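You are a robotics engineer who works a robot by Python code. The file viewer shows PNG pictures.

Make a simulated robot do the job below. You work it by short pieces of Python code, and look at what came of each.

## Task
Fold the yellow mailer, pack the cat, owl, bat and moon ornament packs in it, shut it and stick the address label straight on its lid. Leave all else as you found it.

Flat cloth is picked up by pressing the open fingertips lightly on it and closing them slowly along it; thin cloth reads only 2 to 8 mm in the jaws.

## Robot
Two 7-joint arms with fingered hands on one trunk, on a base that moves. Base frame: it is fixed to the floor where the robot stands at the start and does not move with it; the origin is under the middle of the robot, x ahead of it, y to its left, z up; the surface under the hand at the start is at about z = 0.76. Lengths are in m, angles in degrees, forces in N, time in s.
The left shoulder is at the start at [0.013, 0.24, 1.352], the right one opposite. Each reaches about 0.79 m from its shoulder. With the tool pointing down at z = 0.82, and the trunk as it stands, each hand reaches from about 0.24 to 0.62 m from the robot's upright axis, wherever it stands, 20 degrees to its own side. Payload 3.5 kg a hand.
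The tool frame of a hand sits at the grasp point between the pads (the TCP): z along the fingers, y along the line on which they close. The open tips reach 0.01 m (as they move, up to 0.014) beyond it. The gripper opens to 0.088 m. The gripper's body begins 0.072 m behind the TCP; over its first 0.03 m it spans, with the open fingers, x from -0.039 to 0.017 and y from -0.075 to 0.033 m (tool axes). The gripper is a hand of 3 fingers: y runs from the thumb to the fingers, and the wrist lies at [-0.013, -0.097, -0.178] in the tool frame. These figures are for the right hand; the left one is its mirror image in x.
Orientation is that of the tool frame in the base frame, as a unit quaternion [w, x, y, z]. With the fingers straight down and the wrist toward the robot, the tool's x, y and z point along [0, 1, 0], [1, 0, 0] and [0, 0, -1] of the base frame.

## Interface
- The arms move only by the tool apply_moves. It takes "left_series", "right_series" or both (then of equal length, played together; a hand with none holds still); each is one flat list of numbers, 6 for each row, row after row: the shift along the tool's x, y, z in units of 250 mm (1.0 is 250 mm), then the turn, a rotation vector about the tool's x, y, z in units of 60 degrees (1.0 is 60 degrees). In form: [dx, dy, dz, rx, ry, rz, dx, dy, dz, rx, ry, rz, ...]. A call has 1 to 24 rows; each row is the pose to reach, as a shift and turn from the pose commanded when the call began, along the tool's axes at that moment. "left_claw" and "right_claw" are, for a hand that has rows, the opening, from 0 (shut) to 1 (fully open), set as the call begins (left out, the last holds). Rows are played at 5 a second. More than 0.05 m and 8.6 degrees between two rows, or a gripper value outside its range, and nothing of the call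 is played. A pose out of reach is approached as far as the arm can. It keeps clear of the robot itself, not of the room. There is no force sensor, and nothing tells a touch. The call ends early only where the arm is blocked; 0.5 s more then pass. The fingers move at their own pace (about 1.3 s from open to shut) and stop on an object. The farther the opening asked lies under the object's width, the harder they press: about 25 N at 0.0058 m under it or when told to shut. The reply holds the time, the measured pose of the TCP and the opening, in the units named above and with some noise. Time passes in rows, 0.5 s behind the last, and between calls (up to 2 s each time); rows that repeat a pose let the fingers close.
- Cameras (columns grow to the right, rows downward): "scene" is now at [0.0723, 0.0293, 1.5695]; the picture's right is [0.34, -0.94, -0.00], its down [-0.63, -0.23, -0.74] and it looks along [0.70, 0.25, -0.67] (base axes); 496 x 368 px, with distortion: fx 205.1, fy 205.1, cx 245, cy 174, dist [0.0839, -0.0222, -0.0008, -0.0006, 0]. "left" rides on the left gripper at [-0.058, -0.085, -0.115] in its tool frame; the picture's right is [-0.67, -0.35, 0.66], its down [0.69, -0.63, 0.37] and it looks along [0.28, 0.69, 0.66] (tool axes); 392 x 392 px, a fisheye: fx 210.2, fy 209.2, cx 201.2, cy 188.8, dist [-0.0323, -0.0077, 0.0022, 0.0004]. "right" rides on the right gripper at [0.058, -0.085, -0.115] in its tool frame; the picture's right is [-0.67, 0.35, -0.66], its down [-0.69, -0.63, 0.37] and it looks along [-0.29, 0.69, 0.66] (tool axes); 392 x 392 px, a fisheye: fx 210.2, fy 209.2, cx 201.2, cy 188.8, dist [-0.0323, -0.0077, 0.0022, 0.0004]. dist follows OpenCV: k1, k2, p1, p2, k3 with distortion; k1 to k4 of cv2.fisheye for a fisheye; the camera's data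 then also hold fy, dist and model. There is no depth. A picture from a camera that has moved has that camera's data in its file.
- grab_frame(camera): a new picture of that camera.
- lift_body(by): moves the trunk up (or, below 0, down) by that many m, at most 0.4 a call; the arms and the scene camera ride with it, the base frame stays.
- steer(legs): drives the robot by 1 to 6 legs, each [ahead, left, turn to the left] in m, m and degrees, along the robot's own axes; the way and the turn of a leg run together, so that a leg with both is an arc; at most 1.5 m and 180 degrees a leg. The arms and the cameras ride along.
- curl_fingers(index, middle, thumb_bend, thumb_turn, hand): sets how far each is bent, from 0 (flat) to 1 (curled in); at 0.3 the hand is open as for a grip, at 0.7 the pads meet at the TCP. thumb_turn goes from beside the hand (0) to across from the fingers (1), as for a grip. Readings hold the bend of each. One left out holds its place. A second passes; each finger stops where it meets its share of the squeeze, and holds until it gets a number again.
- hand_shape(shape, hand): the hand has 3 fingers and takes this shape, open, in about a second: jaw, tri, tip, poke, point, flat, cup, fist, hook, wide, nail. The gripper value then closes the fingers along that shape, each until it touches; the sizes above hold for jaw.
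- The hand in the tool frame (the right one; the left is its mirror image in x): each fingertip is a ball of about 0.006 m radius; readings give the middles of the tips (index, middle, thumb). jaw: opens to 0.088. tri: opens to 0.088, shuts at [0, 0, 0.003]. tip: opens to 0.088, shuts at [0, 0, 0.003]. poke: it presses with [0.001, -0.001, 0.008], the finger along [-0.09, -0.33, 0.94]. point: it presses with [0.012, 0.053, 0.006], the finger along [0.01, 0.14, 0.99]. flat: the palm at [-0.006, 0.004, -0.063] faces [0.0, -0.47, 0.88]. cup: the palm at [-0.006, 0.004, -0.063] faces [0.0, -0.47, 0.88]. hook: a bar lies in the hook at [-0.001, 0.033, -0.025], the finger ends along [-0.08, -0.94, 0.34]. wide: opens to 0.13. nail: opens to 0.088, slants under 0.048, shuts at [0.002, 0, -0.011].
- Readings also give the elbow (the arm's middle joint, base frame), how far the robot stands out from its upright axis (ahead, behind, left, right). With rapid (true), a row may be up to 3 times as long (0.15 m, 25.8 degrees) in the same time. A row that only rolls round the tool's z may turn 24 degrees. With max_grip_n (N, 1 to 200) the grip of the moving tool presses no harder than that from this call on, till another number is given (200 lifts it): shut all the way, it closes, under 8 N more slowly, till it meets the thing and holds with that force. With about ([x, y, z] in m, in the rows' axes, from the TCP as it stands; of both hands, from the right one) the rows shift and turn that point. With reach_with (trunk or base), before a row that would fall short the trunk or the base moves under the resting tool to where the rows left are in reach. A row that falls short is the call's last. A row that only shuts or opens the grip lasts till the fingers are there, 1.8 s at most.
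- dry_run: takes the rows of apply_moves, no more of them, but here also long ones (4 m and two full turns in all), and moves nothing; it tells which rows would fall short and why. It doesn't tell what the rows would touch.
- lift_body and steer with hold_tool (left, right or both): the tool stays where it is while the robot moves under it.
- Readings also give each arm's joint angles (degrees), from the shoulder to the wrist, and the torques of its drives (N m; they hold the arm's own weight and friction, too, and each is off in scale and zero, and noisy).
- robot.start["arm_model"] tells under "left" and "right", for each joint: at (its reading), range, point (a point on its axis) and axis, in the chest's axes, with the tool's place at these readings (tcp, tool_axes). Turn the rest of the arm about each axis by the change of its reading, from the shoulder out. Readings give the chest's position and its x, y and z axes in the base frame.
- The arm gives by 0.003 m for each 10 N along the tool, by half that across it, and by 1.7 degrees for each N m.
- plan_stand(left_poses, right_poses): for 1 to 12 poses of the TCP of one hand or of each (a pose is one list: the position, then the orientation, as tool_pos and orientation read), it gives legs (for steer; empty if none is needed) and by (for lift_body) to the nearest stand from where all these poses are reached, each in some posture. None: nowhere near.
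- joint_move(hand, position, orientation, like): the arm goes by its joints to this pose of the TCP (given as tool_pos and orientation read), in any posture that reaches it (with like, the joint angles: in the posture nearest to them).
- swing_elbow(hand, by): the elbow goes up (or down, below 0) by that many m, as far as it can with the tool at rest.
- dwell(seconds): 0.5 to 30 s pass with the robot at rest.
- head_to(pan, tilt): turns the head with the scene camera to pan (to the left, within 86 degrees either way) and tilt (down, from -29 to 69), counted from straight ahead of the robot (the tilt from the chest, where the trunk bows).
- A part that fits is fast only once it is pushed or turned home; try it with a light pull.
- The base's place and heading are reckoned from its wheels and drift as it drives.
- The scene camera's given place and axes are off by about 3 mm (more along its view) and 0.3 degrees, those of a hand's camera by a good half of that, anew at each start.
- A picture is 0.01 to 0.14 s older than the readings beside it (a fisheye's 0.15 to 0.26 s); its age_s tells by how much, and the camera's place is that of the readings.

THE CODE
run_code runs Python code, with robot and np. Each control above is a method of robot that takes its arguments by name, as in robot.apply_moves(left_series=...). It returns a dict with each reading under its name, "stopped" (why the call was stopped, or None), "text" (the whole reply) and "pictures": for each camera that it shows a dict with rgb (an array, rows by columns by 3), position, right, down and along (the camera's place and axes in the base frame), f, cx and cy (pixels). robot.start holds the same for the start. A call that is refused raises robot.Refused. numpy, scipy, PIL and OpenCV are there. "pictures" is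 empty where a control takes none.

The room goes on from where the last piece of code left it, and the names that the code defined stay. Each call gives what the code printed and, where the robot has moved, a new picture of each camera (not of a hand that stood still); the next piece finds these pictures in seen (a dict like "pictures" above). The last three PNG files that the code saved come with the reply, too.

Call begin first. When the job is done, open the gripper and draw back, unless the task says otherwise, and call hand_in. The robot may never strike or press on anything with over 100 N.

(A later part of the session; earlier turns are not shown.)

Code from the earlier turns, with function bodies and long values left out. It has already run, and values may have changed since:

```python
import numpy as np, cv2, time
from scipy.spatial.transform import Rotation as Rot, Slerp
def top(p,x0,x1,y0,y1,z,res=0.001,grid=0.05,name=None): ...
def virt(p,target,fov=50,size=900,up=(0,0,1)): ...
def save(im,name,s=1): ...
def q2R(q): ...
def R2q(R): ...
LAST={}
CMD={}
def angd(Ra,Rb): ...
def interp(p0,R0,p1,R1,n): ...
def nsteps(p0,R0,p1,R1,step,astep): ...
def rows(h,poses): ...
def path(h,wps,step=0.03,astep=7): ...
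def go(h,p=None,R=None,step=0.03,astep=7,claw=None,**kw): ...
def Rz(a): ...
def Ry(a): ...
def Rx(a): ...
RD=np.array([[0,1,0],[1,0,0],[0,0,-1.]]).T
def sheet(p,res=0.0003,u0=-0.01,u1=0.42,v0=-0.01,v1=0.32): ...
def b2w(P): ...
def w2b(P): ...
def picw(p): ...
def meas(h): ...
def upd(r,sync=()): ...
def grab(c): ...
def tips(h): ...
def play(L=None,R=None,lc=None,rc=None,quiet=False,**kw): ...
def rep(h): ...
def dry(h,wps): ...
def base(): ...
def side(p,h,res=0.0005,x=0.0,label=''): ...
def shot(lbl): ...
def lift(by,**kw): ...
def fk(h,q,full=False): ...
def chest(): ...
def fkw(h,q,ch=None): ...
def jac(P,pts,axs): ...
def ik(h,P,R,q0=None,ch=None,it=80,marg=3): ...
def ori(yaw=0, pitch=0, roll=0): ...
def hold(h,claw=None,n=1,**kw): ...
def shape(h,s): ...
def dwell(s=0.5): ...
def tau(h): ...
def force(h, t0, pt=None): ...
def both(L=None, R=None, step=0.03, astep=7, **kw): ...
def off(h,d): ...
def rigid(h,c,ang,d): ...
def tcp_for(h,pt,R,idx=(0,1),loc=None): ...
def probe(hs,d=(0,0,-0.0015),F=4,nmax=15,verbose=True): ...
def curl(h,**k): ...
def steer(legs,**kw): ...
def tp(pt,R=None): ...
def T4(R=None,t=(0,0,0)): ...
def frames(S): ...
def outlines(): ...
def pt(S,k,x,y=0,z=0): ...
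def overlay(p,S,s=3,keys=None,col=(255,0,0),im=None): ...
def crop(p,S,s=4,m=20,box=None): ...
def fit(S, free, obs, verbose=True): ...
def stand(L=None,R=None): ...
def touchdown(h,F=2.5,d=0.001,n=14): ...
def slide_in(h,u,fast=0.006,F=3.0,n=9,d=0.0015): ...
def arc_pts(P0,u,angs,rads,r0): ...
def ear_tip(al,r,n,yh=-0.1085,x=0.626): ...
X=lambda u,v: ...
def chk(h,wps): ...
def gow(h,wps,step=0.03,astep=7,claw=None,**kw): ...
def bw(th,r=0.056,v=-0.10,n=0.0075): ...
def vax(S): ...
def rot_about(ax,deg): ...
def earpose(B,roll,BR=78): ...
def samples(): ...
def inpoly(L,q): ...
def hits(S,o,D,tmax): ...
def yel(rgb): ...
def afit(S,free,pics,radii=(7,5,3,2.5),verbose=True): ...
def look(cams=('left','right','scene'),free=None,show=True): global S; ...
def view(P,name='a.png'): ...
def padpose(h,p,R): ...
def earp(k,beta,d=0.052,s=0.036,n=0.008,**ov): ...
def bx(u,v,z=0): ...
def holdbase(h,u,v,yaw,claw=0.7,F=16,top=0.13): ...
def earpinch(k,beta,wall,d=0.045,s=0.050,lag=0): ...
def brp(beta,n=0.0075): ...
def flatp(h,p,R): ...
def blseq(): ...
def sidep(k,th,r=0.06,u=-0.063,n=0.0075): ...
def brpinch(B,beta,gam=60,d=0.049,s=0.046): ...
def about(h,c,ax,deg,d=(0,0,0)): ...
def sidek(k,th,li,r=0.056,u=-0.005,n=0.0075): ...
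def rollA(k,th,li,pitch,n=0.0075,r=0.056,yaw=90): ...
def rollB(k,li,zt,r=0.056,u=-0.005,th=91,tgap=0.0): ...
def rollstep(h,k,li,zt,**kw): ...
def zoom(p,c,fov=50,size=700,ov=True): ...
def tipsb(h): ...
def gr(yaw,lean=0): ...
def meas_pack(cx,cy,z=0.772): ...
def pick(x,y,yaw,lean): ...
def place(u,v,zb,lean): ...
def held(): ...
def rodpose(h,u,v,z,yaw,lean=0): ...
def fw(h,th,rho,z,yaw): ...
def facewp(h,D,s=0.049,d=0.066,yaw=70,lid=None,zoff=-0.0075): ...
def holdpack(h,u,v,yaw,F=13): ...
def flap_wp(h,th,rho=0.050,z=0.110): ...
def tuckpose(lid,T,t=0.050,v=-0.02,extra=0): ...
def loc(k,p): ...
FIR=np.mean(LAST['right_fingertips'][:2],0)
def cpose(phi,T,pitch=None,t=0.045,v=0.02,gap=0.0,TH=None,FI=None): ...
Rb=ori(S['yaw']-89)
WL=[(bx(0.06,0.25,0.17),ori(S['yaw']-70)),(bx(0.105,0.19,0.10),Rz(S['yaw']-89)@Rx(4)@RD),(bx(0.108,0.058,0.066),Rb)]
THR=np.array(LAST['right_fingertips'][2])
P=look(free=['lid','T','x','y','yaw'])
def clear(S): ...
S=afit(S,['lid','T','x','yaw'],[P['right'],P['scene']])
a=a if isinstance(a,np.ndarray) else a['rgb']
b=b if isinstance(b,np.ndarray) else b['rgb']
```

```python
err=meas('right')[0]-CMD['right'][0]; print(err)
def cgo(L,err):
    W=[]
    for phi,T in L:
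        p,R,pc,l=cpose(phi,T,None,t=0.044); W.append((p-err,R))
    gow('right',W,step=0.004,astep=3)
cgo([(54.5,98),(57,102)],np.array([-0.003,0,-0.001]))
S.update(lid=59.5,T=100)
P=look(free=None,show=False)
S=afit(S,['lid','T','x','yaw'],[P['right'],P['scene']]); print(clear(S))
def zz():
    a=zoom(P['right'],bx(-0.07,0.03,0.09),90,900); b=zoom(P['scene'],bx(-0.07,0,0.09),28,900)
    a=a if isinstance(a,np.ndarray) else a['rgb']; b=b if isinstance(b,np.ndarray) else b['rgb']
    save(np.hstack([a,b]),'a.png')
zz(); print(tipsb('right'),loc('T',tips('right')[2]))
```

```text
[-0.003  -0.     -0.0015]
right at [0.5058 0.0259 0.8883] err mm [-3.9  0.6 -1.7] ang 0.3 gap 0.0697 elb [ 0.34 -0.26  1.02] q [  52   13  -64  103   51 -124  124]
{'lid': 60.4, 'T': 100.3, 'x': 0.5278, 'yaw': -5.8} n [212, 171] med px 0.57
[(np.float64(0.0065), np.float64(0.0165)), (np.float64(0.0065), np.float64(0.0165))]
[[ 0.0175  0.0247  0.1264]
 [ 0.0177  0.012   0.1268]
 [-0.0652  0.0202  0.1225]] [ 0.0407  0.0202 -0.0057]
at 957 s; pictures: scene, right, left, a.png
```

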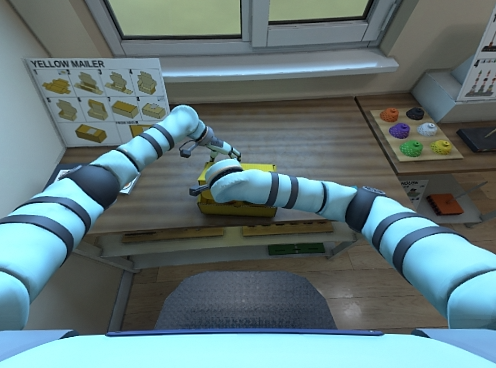

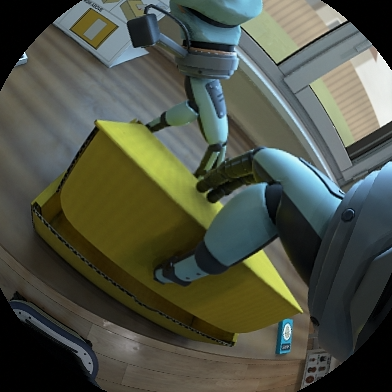

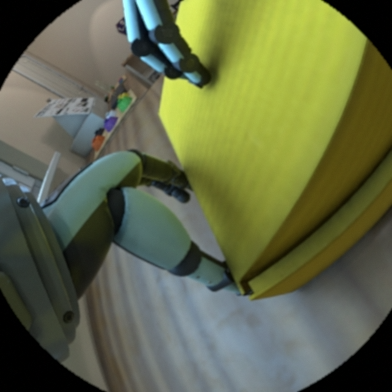

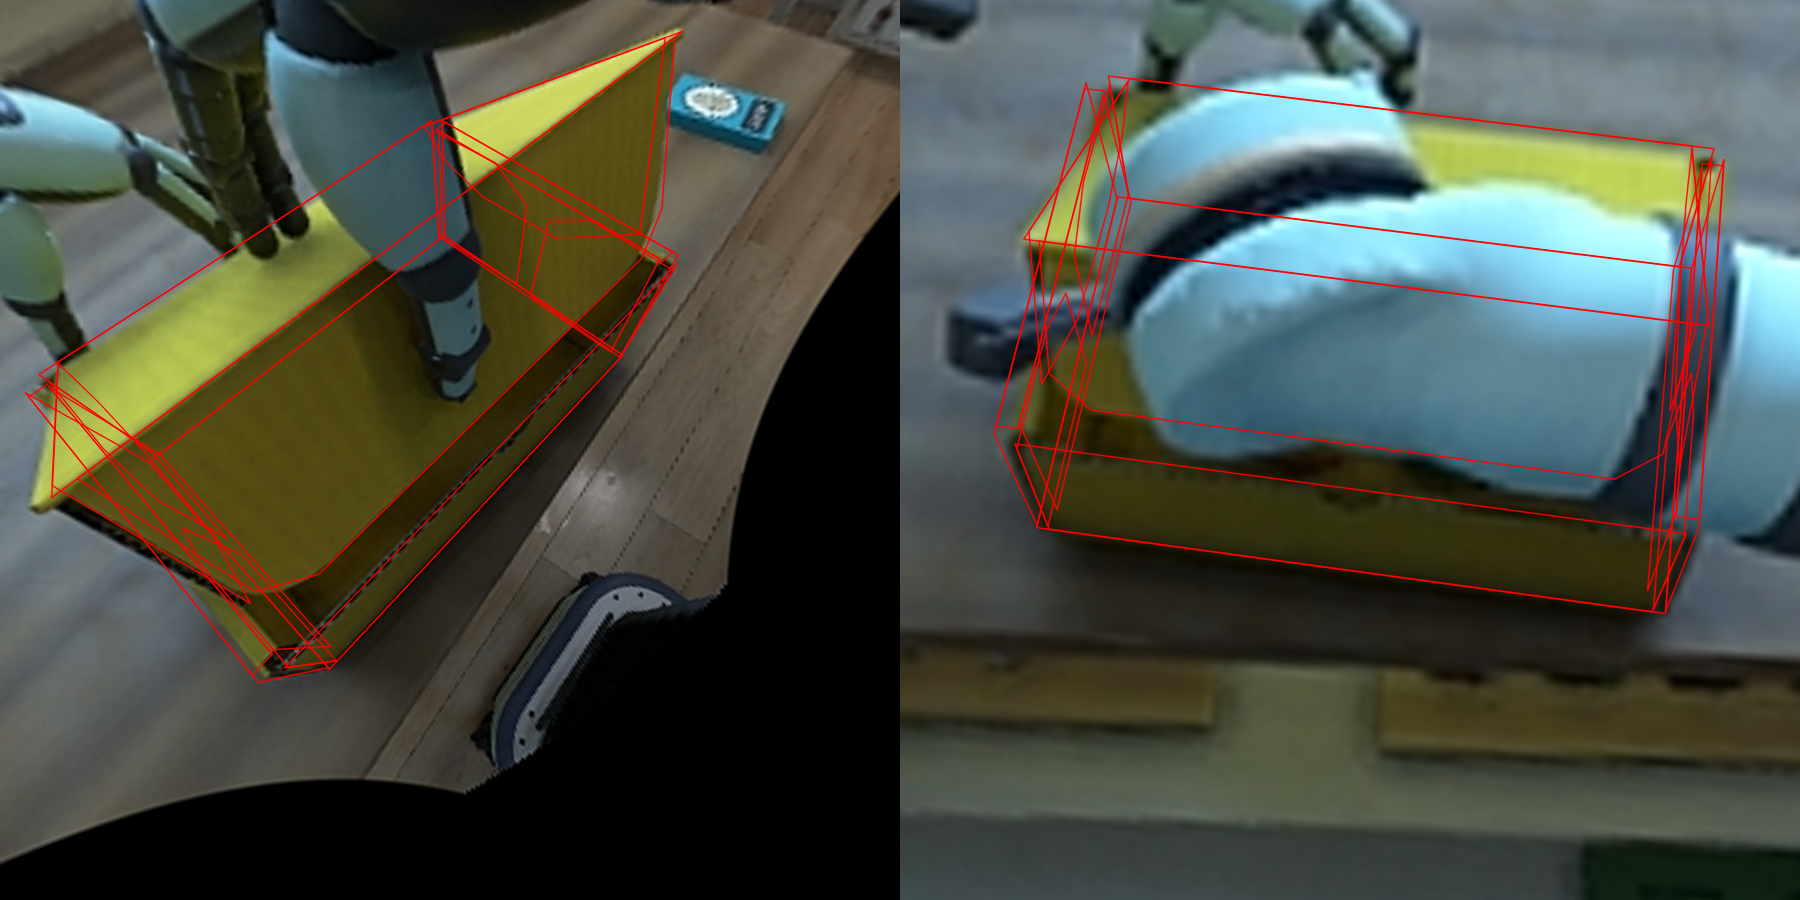

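```python
def hinge(): 
    Fm=frames(S)['lid']; return Fm[:3,3],Fm[:3,1]
def swing(h,deg,n=4):
    c,ax=hinge(); p,R=CMD[h]; W=[]
    for a in np.linspace(0,deg,n+1)[1:]:
        Q=Rot.from_rotvec(-ax*np.radians(a)).as_matrix(); W.append((c+Q@(p-c),Q@R))
    return W
W=swing('right',9); print(W[-1][0],CMD['right'][0])
gow('right',W,step=0.004,astep=3)
S.update(lid=69.4,T=100)
P=look(free=None,show=False)
S=afit(S,['lid','T','x','yaw'],[P['right'],P['scene']]); print(clear(S))
zz(); print(tipsb('right'),loc('T',tips('right')[2]))
```

```text
[0.5032 0.026  0.8734] [0.5097 0.0253 0.89  ]
right at [0.5007 0.0254 0.8715] err mm [-2.5 -0.6 -1.9] ang 0.3 gap 0.0729 elb [ 0.33 -0.26  1.  ] q [  50   14  -71  104   39 -122  128]
{'lid': 68.2, 'T': 92.5, 'x': 0.5272, 'yaw': -5.8} n [205, 131] med px 0.65
[(np.float64(-0.0034), np.float64(-0.0012)), (np.float64(-0.0034), np.float64(-0.0012))]
[[ 0.0134  0.0246  0.1159]
 [ 0.0132  0.0115  0.1164]
 [-0.0702  0.0206  0.0984]] [0.0447 0.0206 0.0009]
at 959 s; pictures: scene, right, a.png
```

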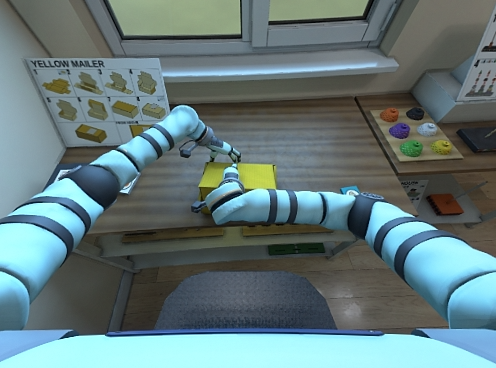

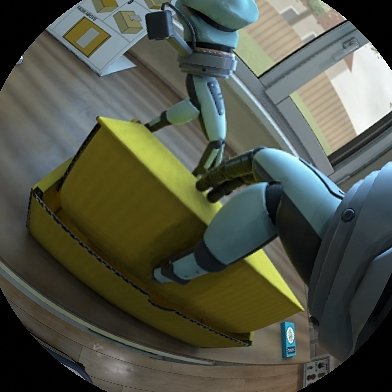

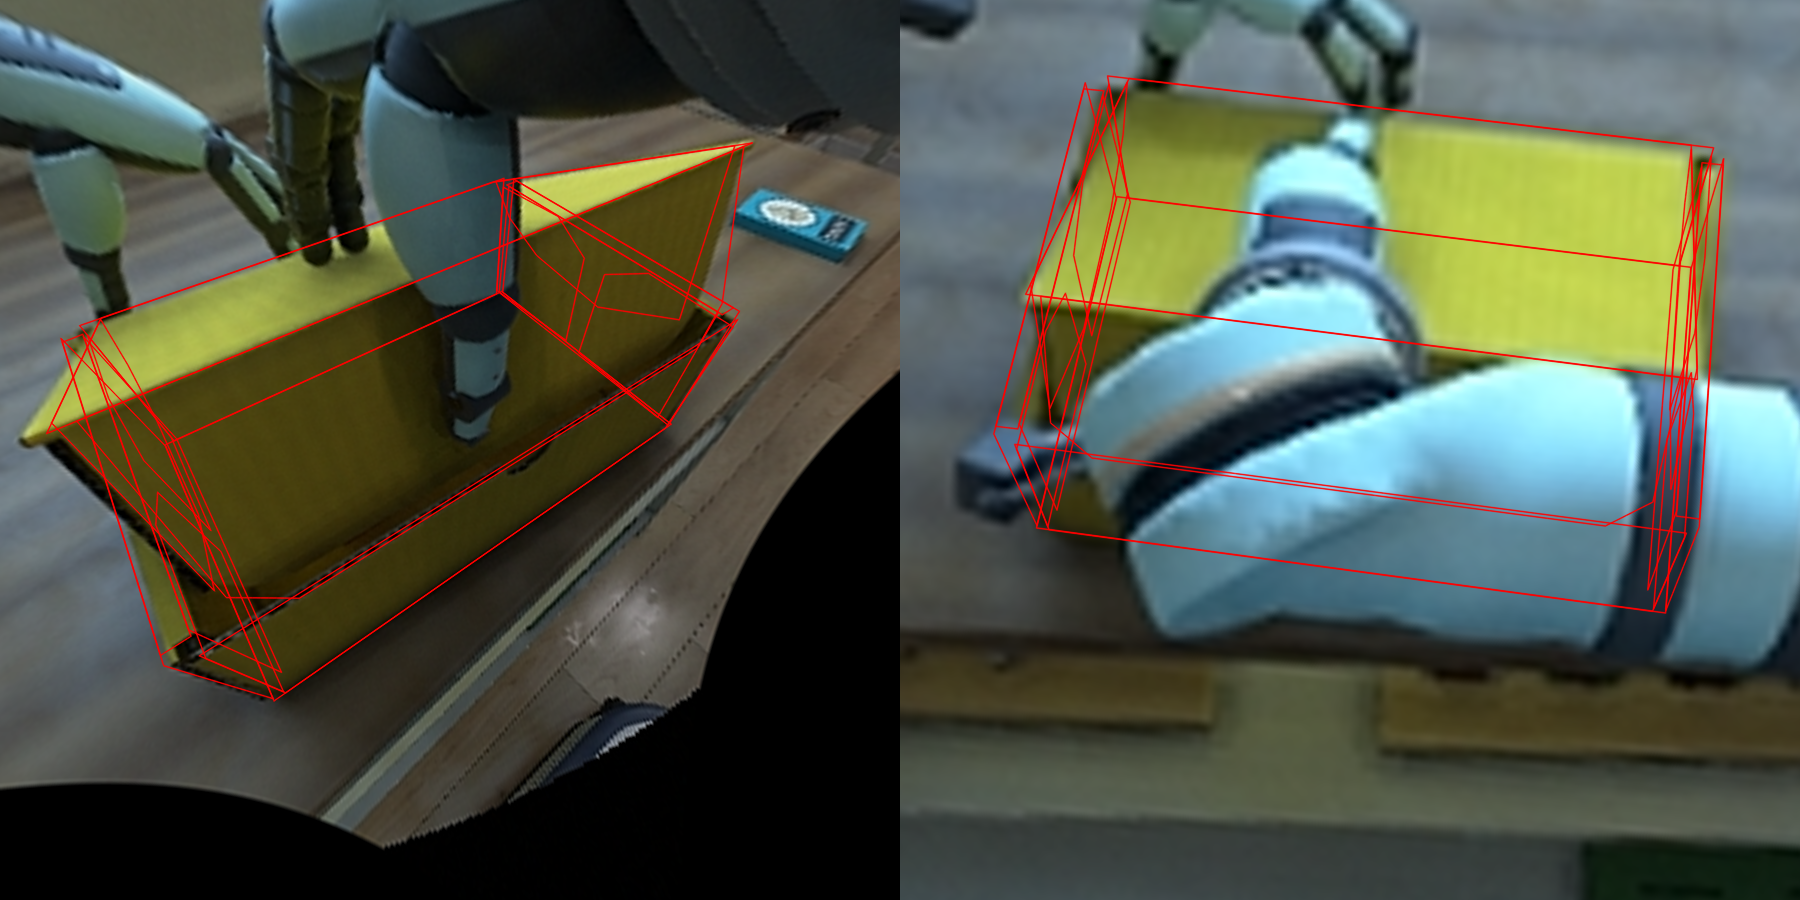

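```python
S.update(lid=68.3,T=101,x=0.5276)
gow('right',swing('right',4.5,3),step=0.004,astep=3)
S.update(lid=72.6,T=101)
P=look(free=None,show=False)
S=afit(S,['lid'],[P['right'],P['scene']]); print(clear(S))
a=virt(P['right'],bx(-0.07,0.03,0.085),95,1000)['rgb'].astype(float)
a=np.clip((a/110)**0.9*255,0,255).astype(np.uint8); save(a,'a.png')
print(tipsb('right'),loc('T',tips('right')[2]))
```

```text
right at [0.4986 0.0275 0.8641] err mm [-2.3  1.3 -0.8] ang 0.1 gap 0.0716 elb [ 0.33 -0.26  1.  ] q [  50   14  -76  103   33 -121  131]
{'lid': 72.2} n [209, 160] med px 1.00
[(np.float64(0.0068), np.float64(-0.0154)), (np.float64(0.0068), np.float64(-0.0154))]
[[ 0.0101  0.0264  0.1119]
 [ 0.0098  0.0133  0.1124]
 [-0.0717  0.0216  0.0884]] [ 0.0438  0.0216 -0.0064]
at 960 s; pictures: scene, right, a.png
```

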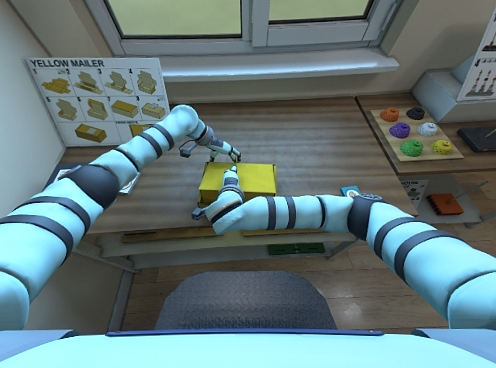

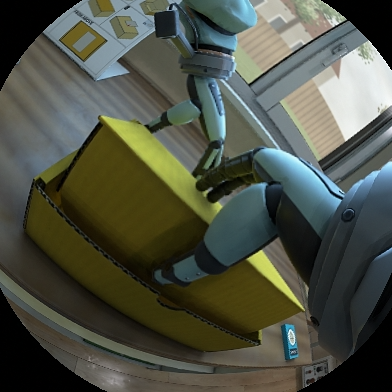

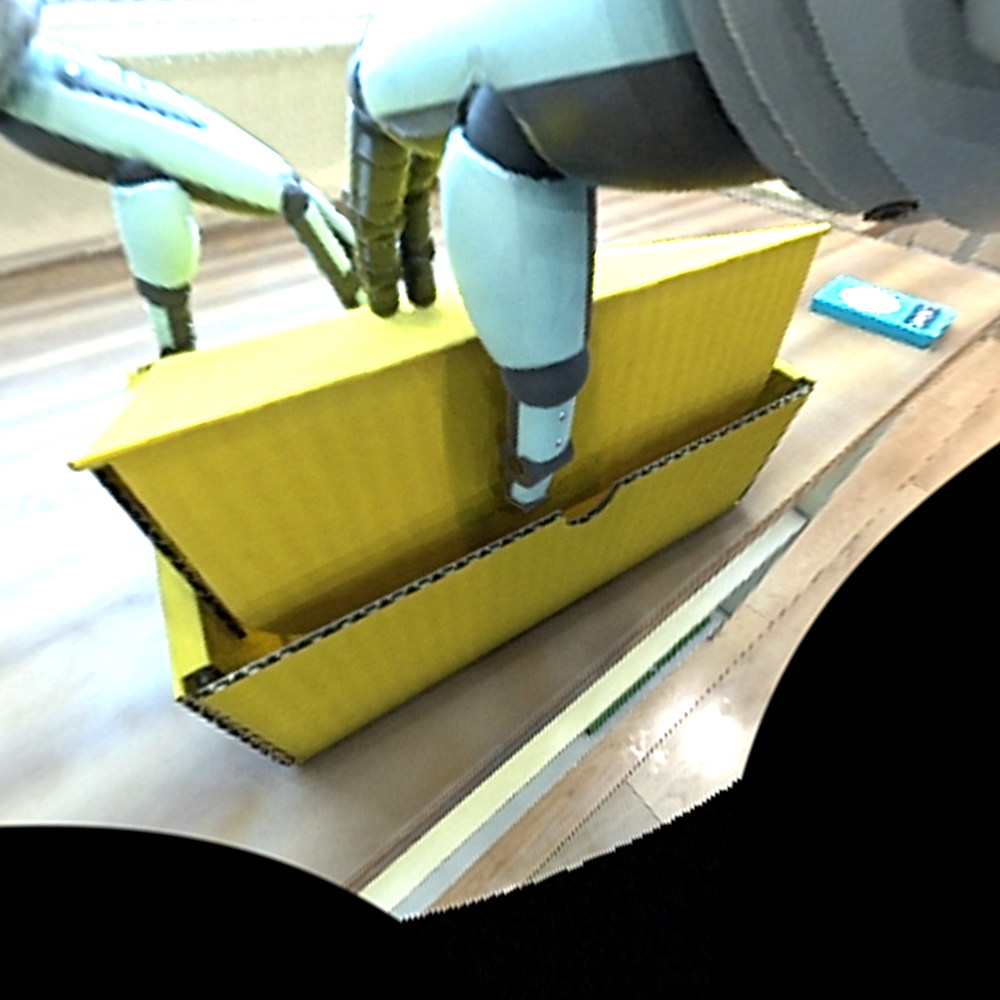

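```python
Fm=frames(S)['lid']; ex=Fm[:3,0]
p,R=CMD['right']
R2=ori(S['yaw'],10)
f0=p+R@FIR
gow('right',[(p+ex*0.014,R),(f0+ex*0.03-ori(S['yaw'],14)@FIR,ori(S['yaw'],14)),(f0+ex*0.045-R2@FIR,R2)],step=0.006,astep=3)
P=look(free=None,show=False); S['T']=96
S=afit(S,['lid','T'],[P['right'],P['scene']])
print(tipsb('right'),loc('lid',tips('right')[0]))
t0=tau('right')
def fpose(u,v,z,pitch=10):
    R=ori(S['yaw'],pitch); return (bx(u,v,z)-R@FIR+np.array([0.002,0,0.001]),R)
gow('right',[fpose(-0.036,0.015,0.112),fpose(-0.04,0.010,0.098)],step=0.005)
S.update(lid=87,T=92)
P=look(free=['lid','x','y','yaw'])
print(tipsb('right'),force('right',t0))
```

```text
right at [0.4568 0.0296 0.8844] err mm [-1.3 -1.  -1.3] ang 0.4 gap 0.0726 elb [ 0.31 -0.25  0.98] q [  43   10  -69  111   42 -134  130]
{'lid': 72.3, 'T': 96.7} n [201, 173] med px 1.00
[[-0.031   0.0244  0.1271]
 [-0.0316  0.0109  0.1278]
 [-0.1144  0.0196  0.1115]] [ 0.1221  0.0244 -0.0064]
right at [0.4461 0.0226 0.8522] err mm [-2.8 -0.4 -1.8] ang 0.5 gap 0.0737 elb [ 0.3  -0.26  0.98] q [  43   13  -74  110   38 -129  132]
{'lid': 88.7, 'x': 0.5232, 'y': 0.0033, 'yaw': -5.5} n [85, 178, 209] med px 0.94
[[-0.0357  0.0168  0.0957]
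 [-0.0357  0.0023  0.0944]
 [-0.1197  0.0122  0.0791]] [-1.5846 -1.0296 -0.4331]
at 965 s; pictures: scene, right, a.png
```

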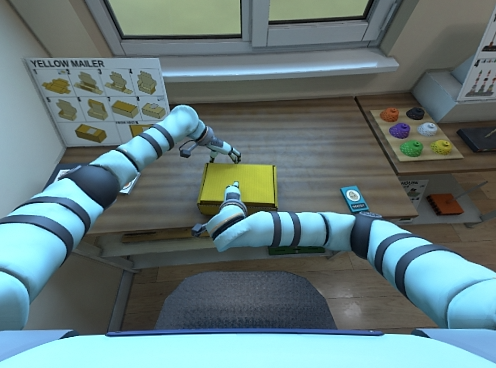

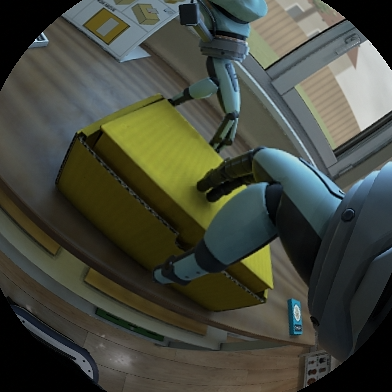

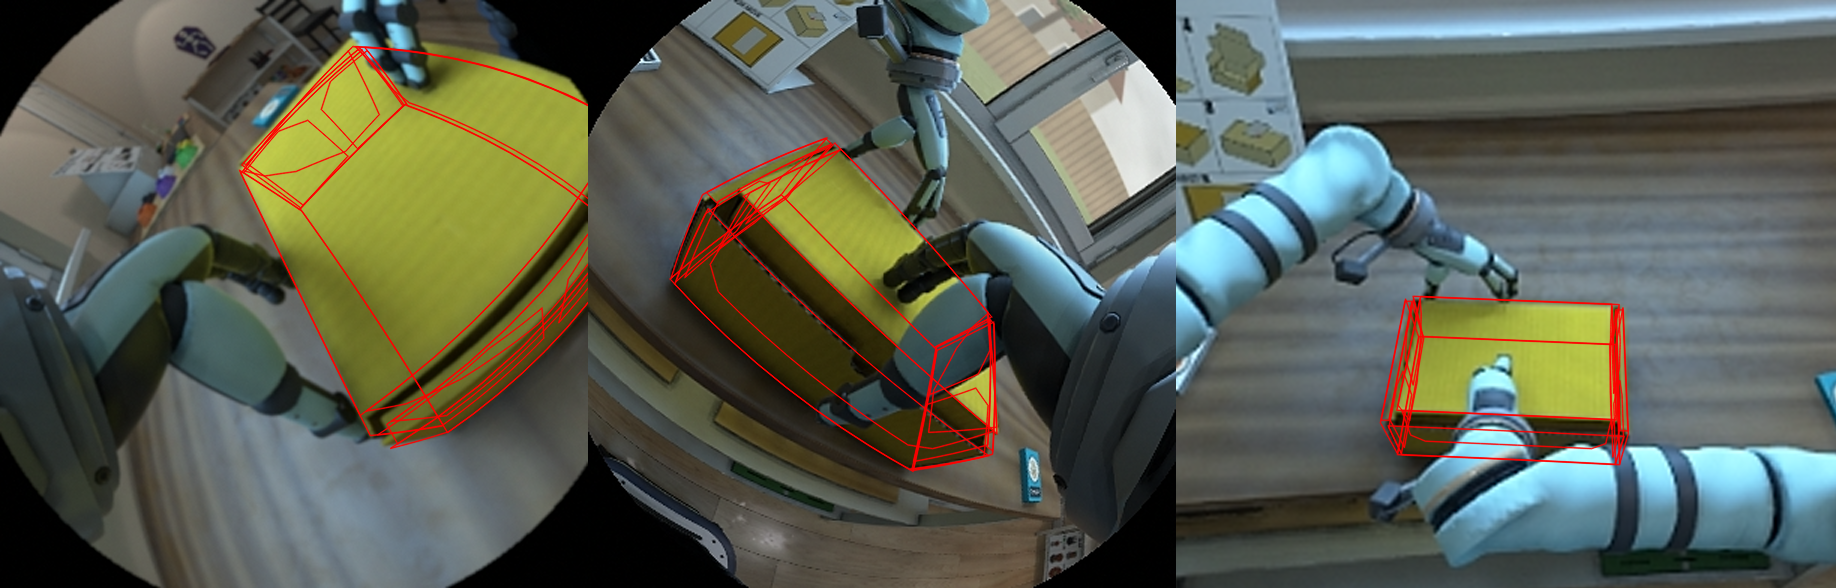

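```python
t0=tau('right')
for i in range(12):
    go('right',off('right',(0,0,-0.002)),quiet=True)
    f=force('right',t0); z=tipsb('right')[:2,2]
    print(i,z,f.round(1))
    if f[2]<-7: break
P=look(free=['lid','x','y','yaw'])
```

```text
0 [0.0955 0.0951] [ 0.8  0.2 -0.1]
1 [0.0926 0.091 ] [0.8 0.6 0.6]
2 [0.0901 0.0897] [1.9 0.8 0.2]
3 [0.0879 0.0878] [ 1.7  0.4 -0. ]
4 [0.0873 0.0875] [ 1.3 -0.2  0.2]
5 [0.085  0.0836] [ 0.9 -0.2  0.7]
6 [0.0829 0.0806] [ 1.4  0.6 -0.5]
7 [0.0835 0.0833] [ 2.9  1.3 -4.6]
8 [0.0817 0.0825] [ 2.9  1.3 -8.1]
{'lid': 91.8, 'x': 0.5234, 'y': 0.0005, 'yaw': -4.8} n [115, 174, 214] med px 0.92
at 970 s; pictures: scene, right, a.png
```

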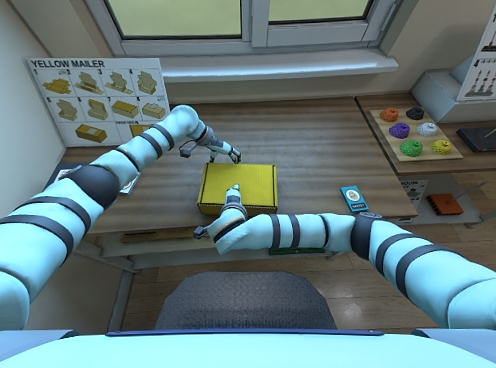

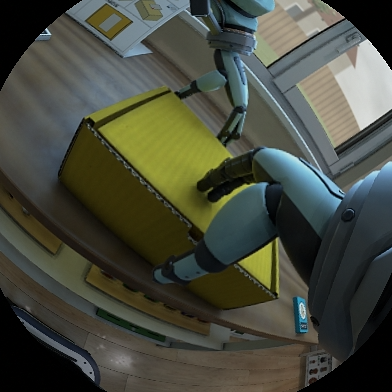

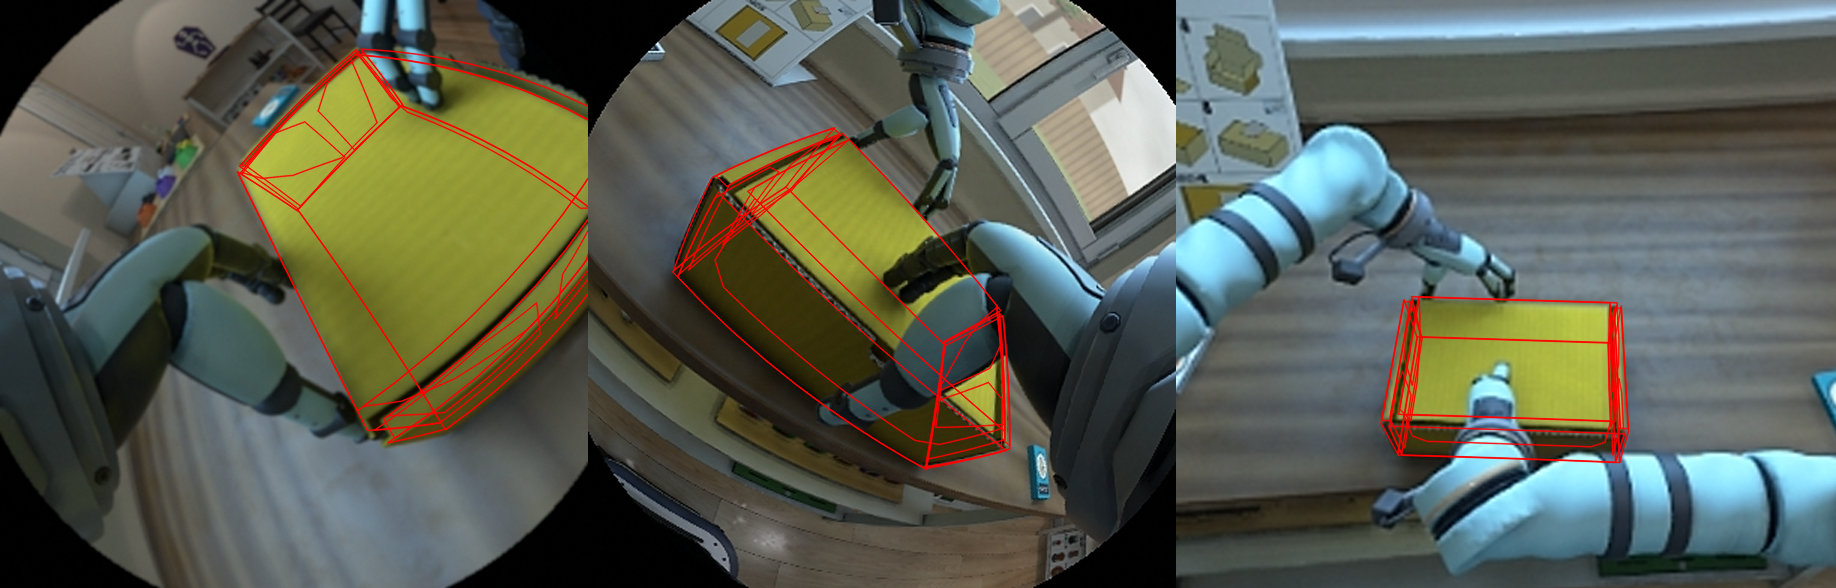

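```python
dwell(1.0)
gow('right',[(off('right',(0,0,0.022)),None)],step=0.002)
dwell(1.0)
P=look(free=['lid','x','y','yaw'])
print(tipsb('right'))
```

```text
right at [0.4483 0.0213 0.8567] err mm [-0.7 -1.8 -1.3] ang 0.2 gap 0.073 elb [ 0.3  -0.26  0.98] q [  42   13  -73  110   38 -130  132]
{'lid': 92.1, 'x': 0.5235, 'y': 0.0019, 'yaw': -5.1} n [112, 176, 209] med px 0.85
[[-0.0338  0.017   0.1   ]
 [-0.0352  0.0028  0.0997]
 [-0.1179  0.0133  0.0838]]
at 975 s; pictures: scene, right, a.png
```

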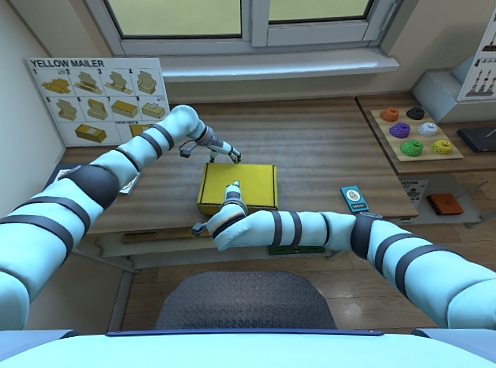

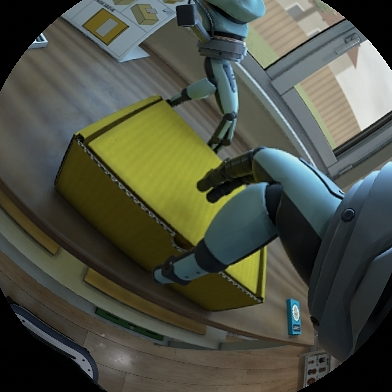

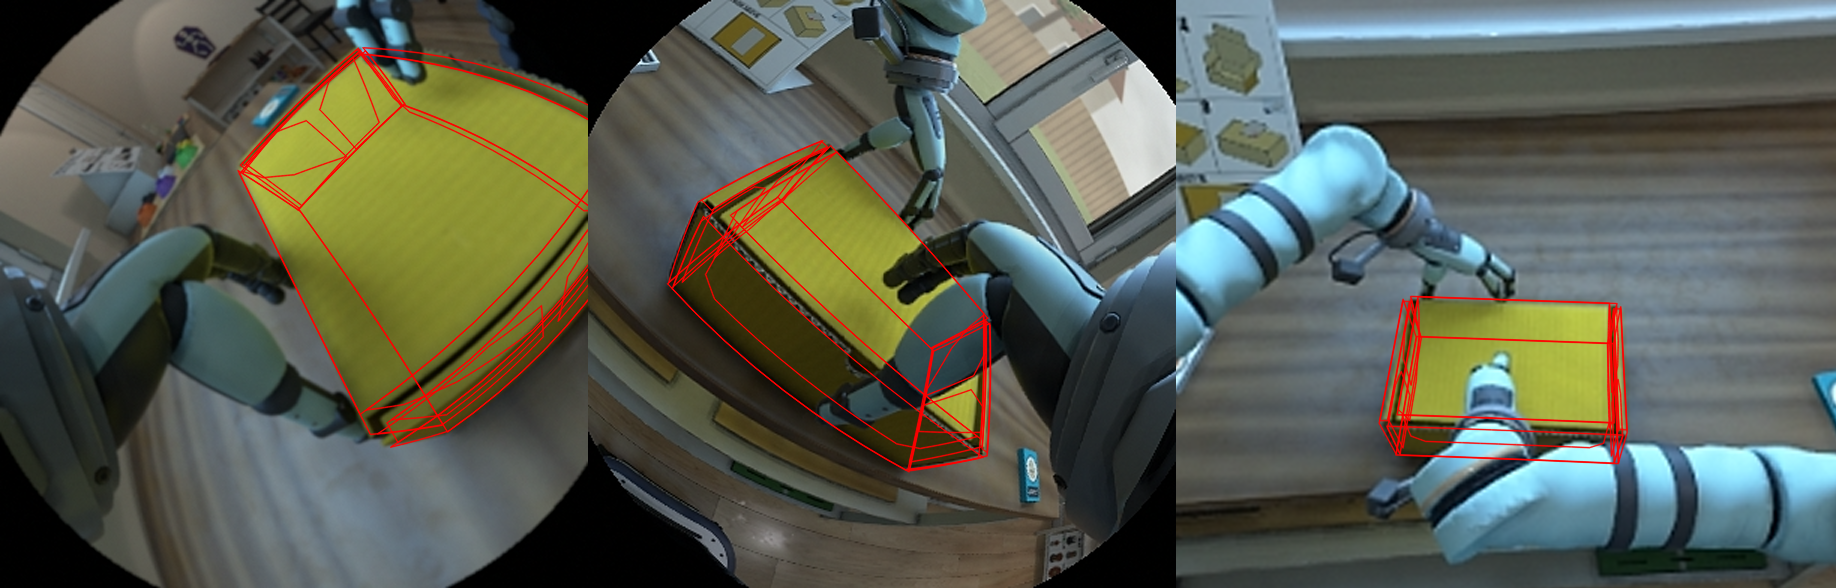

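```python
gow('right',[(off('right',(0.01,0,0.05)),None),([0.50,-0.17,0.95],ori(40,5))],step=0.025)
gow('left',[(bx(0.104,0.058,0.068),Rb),(bx(0.10,0.09,0.13),Rz(S['yaw']-85)@Rx(5)@RD),([0.56,0.25,0.95],ori(-45,5))],step=0.02)
P=look(free=['lid','x','y','yaw'])
a=virt(P['scene'],[0.55,0.52,0.82],28,800)['rgb']; b=virt(P['right'],bx(0,0,0.06),70,800)['rgb']
save(np.hstack([a,b]),'b.png')
```

```text
right at [ 0.4986 -0.1708  0.9485] err mm [-1.4 -0.8 -1.5] ang 0.3 gap 0.073 elb [ 0.27 -0.5   1.17] q [ 54  71 -63 127  65 -52  49]
left at [0.5599 0.2487 0.9503] err mm [-0.1 -1.3  0.3] ang 0.1 gap 0.0786 elb [0.26 0.5  1.14] q [ 33  74 -35 112  92 -53  10]
{'lid': 94.3, 'x': 0.5214, 'y': 0.0031, 'yaw': -5.5} n [243, 281, 251] med px 0.94
at 981 s; pictures: scene, right, left, a.png, b.png
```

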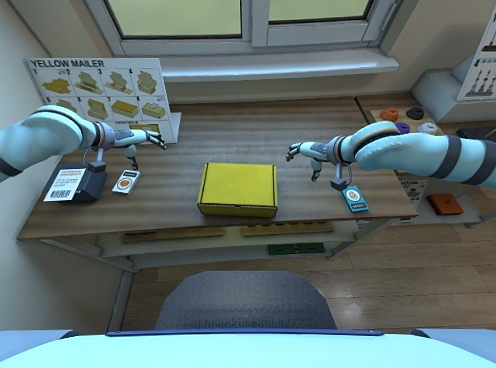

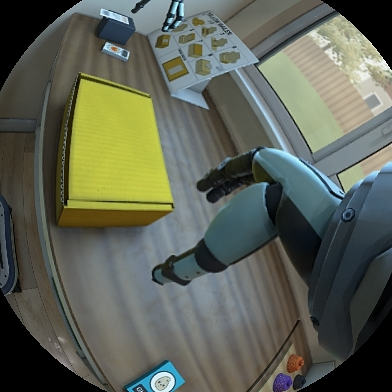

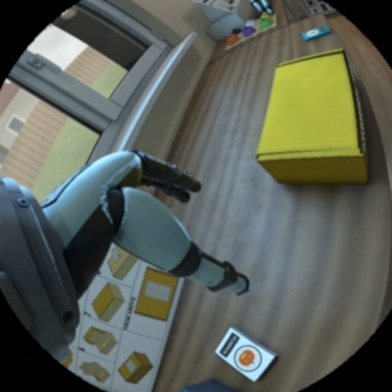

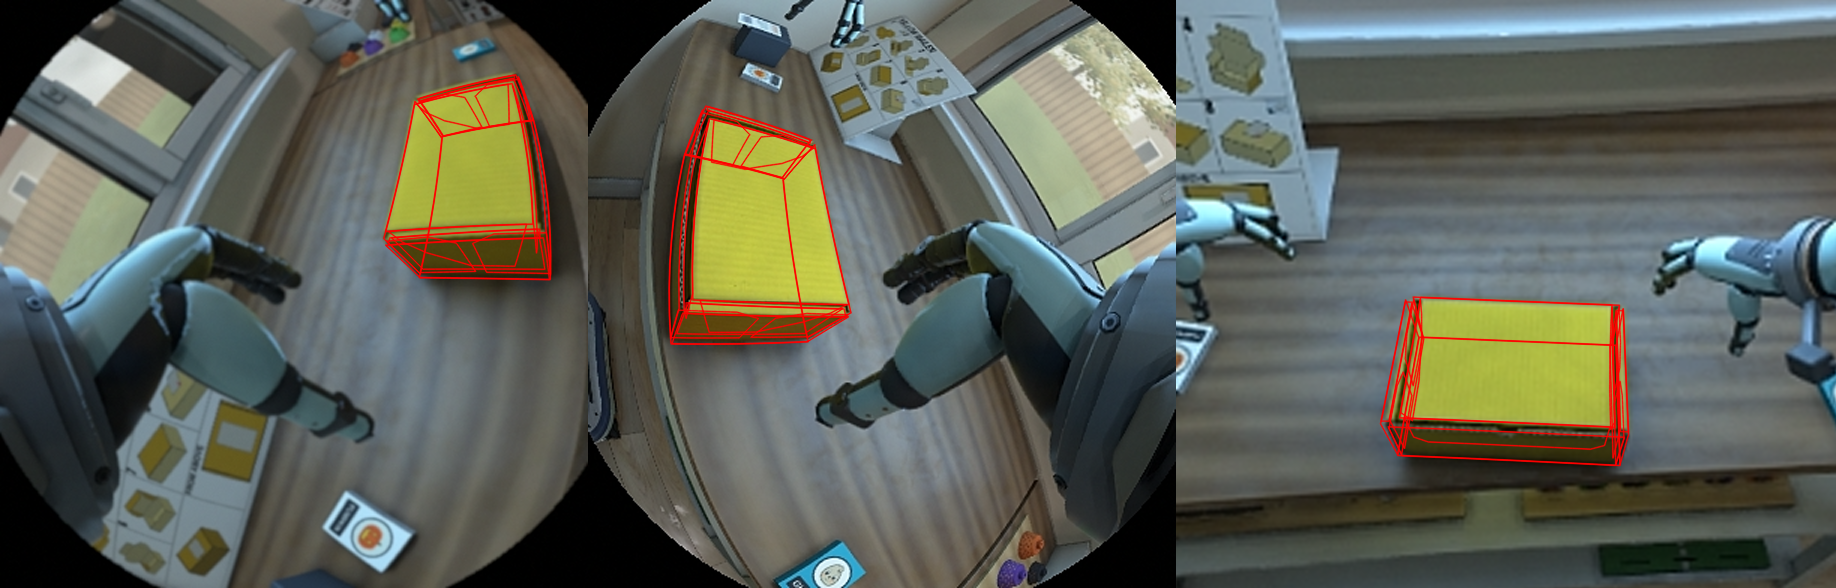

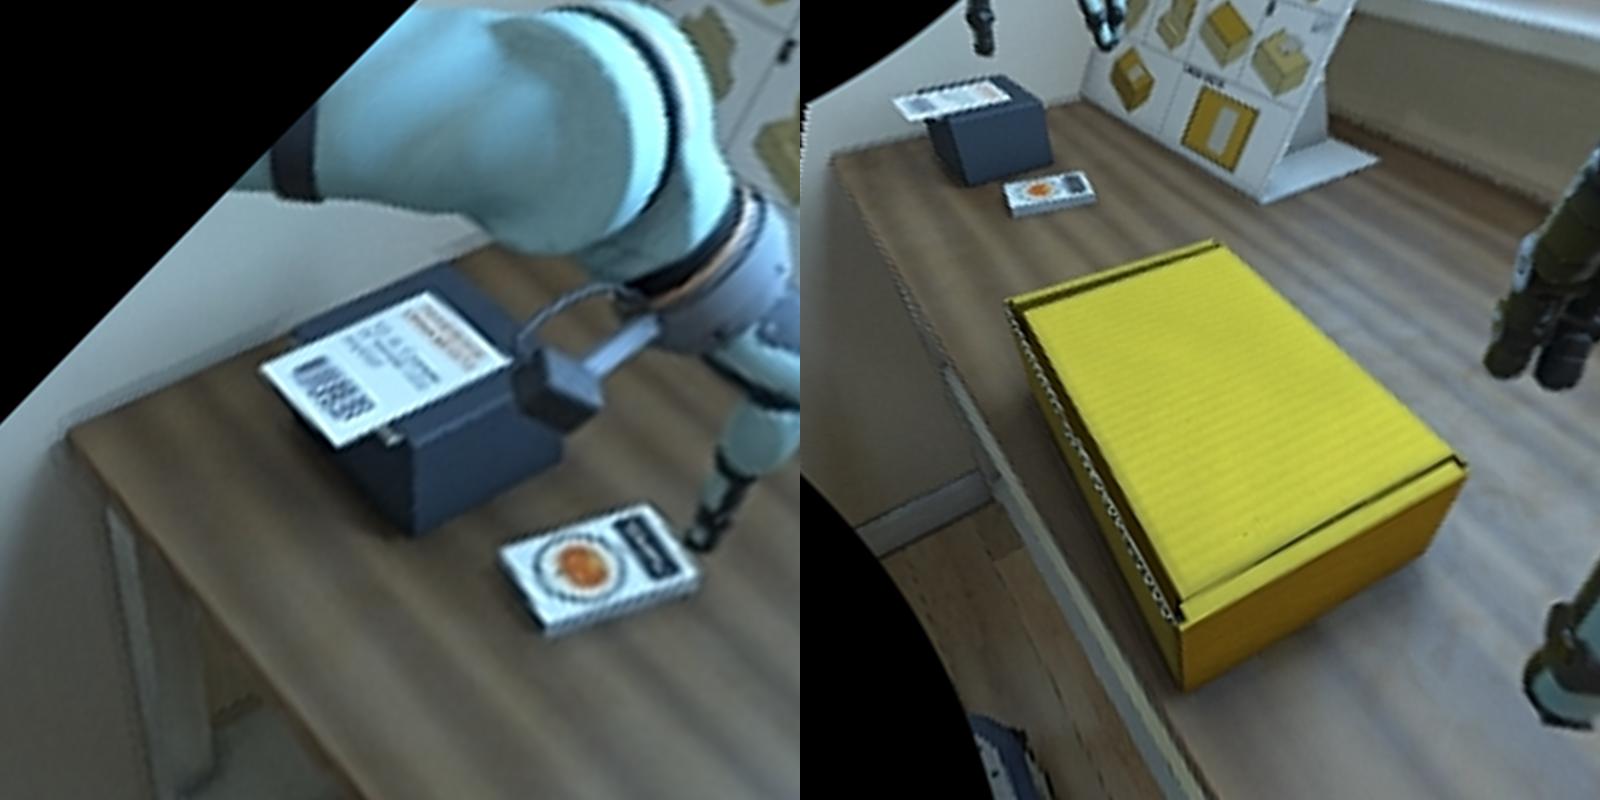

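```python
gow('left',[([0.62,0.30,0.90],ori(-20,15)),([0.70,0.385,0.85],ori(-12,28))],step=0.03,claw=0.9)
ll=grab('left'); save(ll,'b.png',2)
save(virt(ll,[0.80,0.33,0.84],60,1000),'a.png')
```

```text
left at [0.6989 0.386  0.8483] err mm [-1.1  1.  -1.7] ang 0.3 gap 0.0786 elb [0.27 0.47 1.06] q [ 30  58 -39  71  60  -7  10]
at 984 s; pictures: scene, left, b.png, a.png
```

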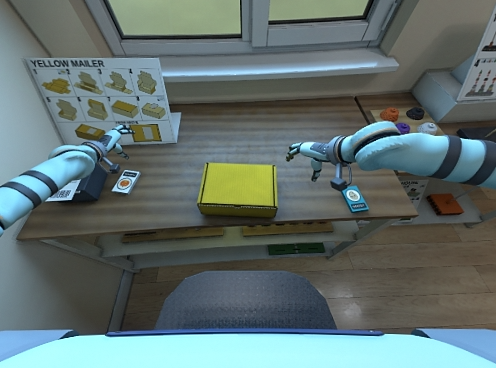

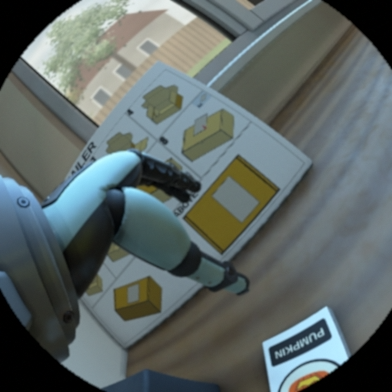

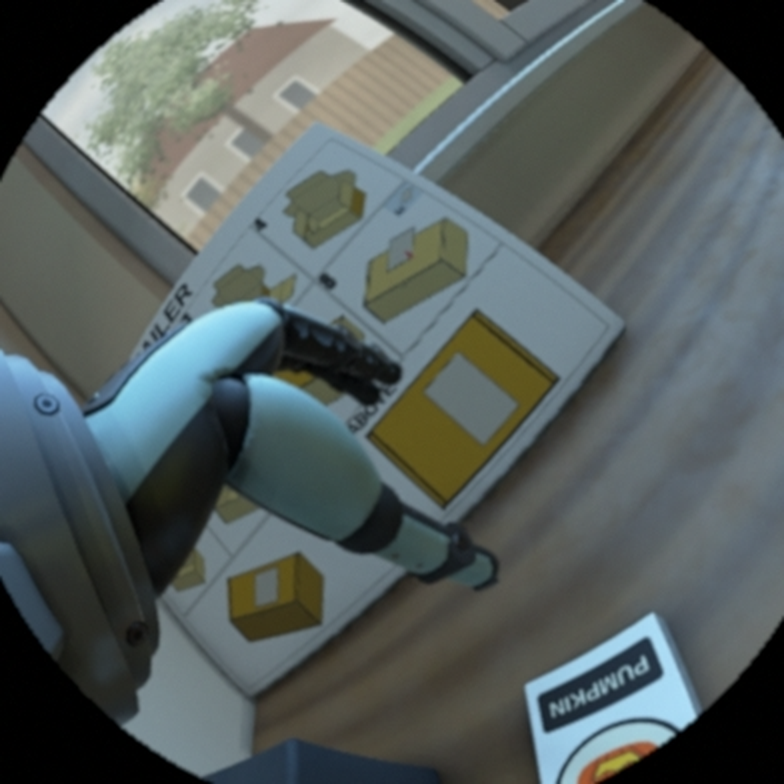

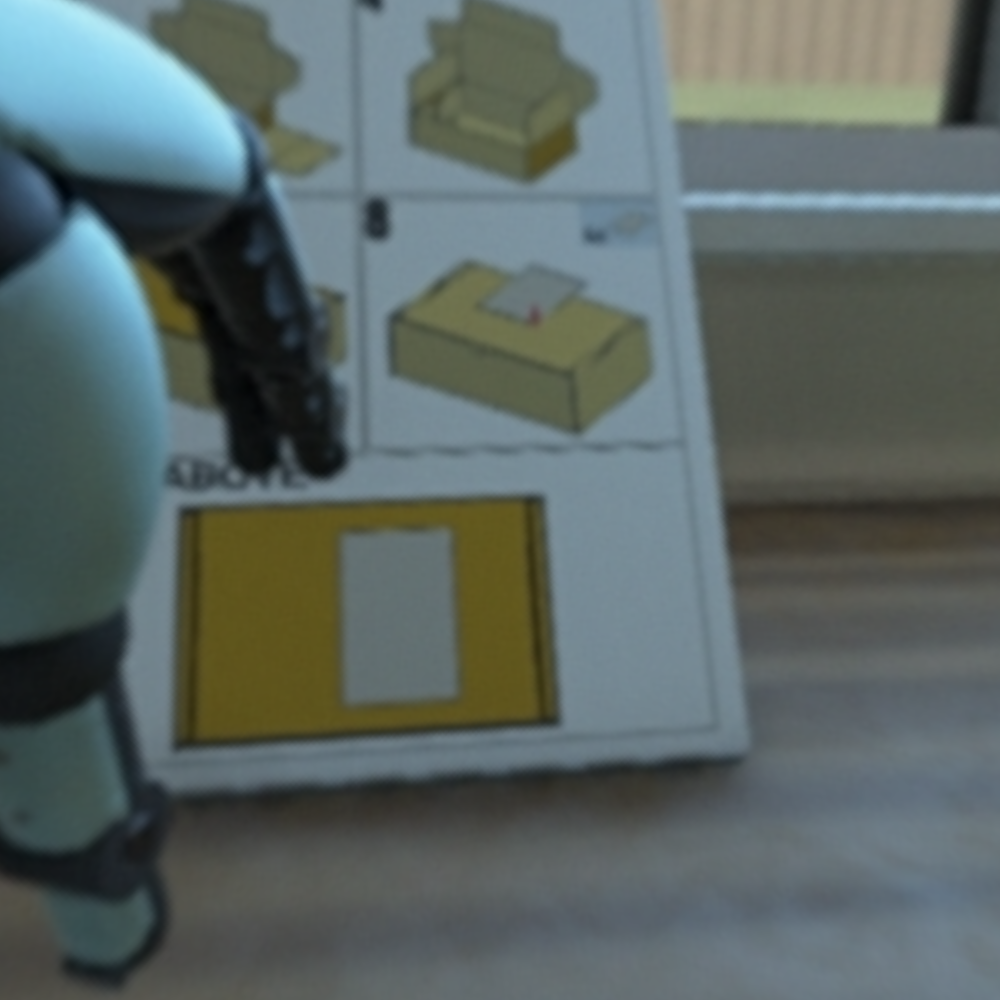

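```python
H=cv2.getPerspectiveTransform(np.float32([(183,510),(543,497),(560,722),(175,748)]),np.float32([(0.08,0.124),(0.08,-0.124),(-0.08,-0.124),(-0.08,0.124)]))
Lc=cv2.perspectiveTransform(np.float32([[(340,533),(452,528),(461,699),(343,706)]]),H)[0]; print(Lc,Lc.mean(0))
gow('left',[([0.62,0.36,0.92],ori(-10,20)),([0.53,0.42,0.93],ori(10,10))],step=0.03)
l1=grab('left'); save(l1,'a.png',2.2); rep('left')
```

```text
[[ 0.0591  0.0191]
 [ 0.0594 -0.0581]
 [-0.0604 -0.0587]
 [-0.0601  0.0187]] [-0.0005 -0.0197]
left at [0.5274 0.4209 0.9305] err mm [-2.6  0.9  0.5] ang 0.2 gap 0.0786 elb [0.14 0.52 1.09] q [ -6  68   1 119  52 -66  65]
left at [0.5274 0.4209 0.9305] err mm [-2.6  0.9  0.5] ang 0.2 gap 0.0786 elb [0.14 0.52 1.09] q [ -6  68   1 119  52 -66  65]
at 986 s; pictures: scene, left, a.png
```

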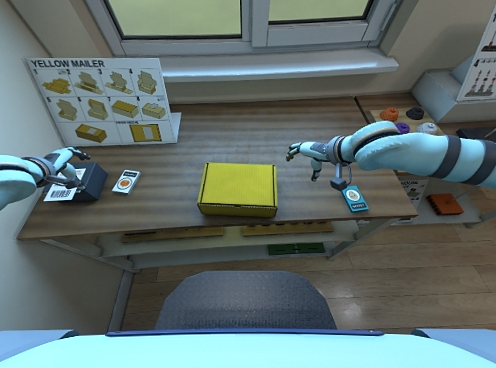

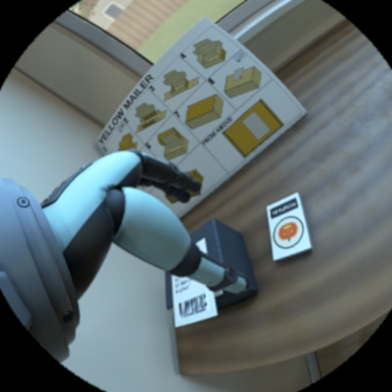

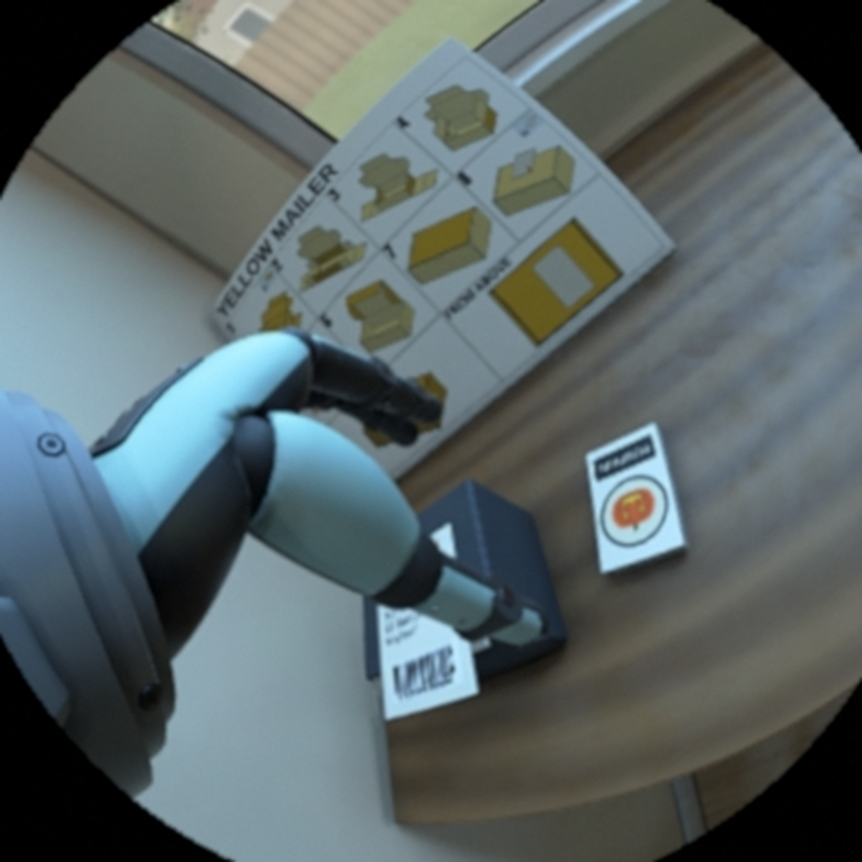

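```python
gow('left',[([0.50,0.33,0.90],ori(45,20))],step=0.03)
l2=grab('left'); upd(robot.head_to(pan=35,tilt=45)); s2=grab('scene')
tg=[0.55,0.54,0.83]
v1=virt(l1,tg,55,600); v2=virt(l2,tg,50,600); v3=virt(s2,tg,22,600)
save(np.hstack([v1['rgb'],v2['rgb'],v3['rgb']]),'a.png')
```

```text
left at [0.4986 0.3284 0.8988] err mm [-1.4 -1.6 -1.2] ang 0.2 gap 0.0786 elb [0.15 0.39 0.94] q [   3   31  -17  128   15 -119  107]
at 989 s; pictures: scene, left, a.png
```

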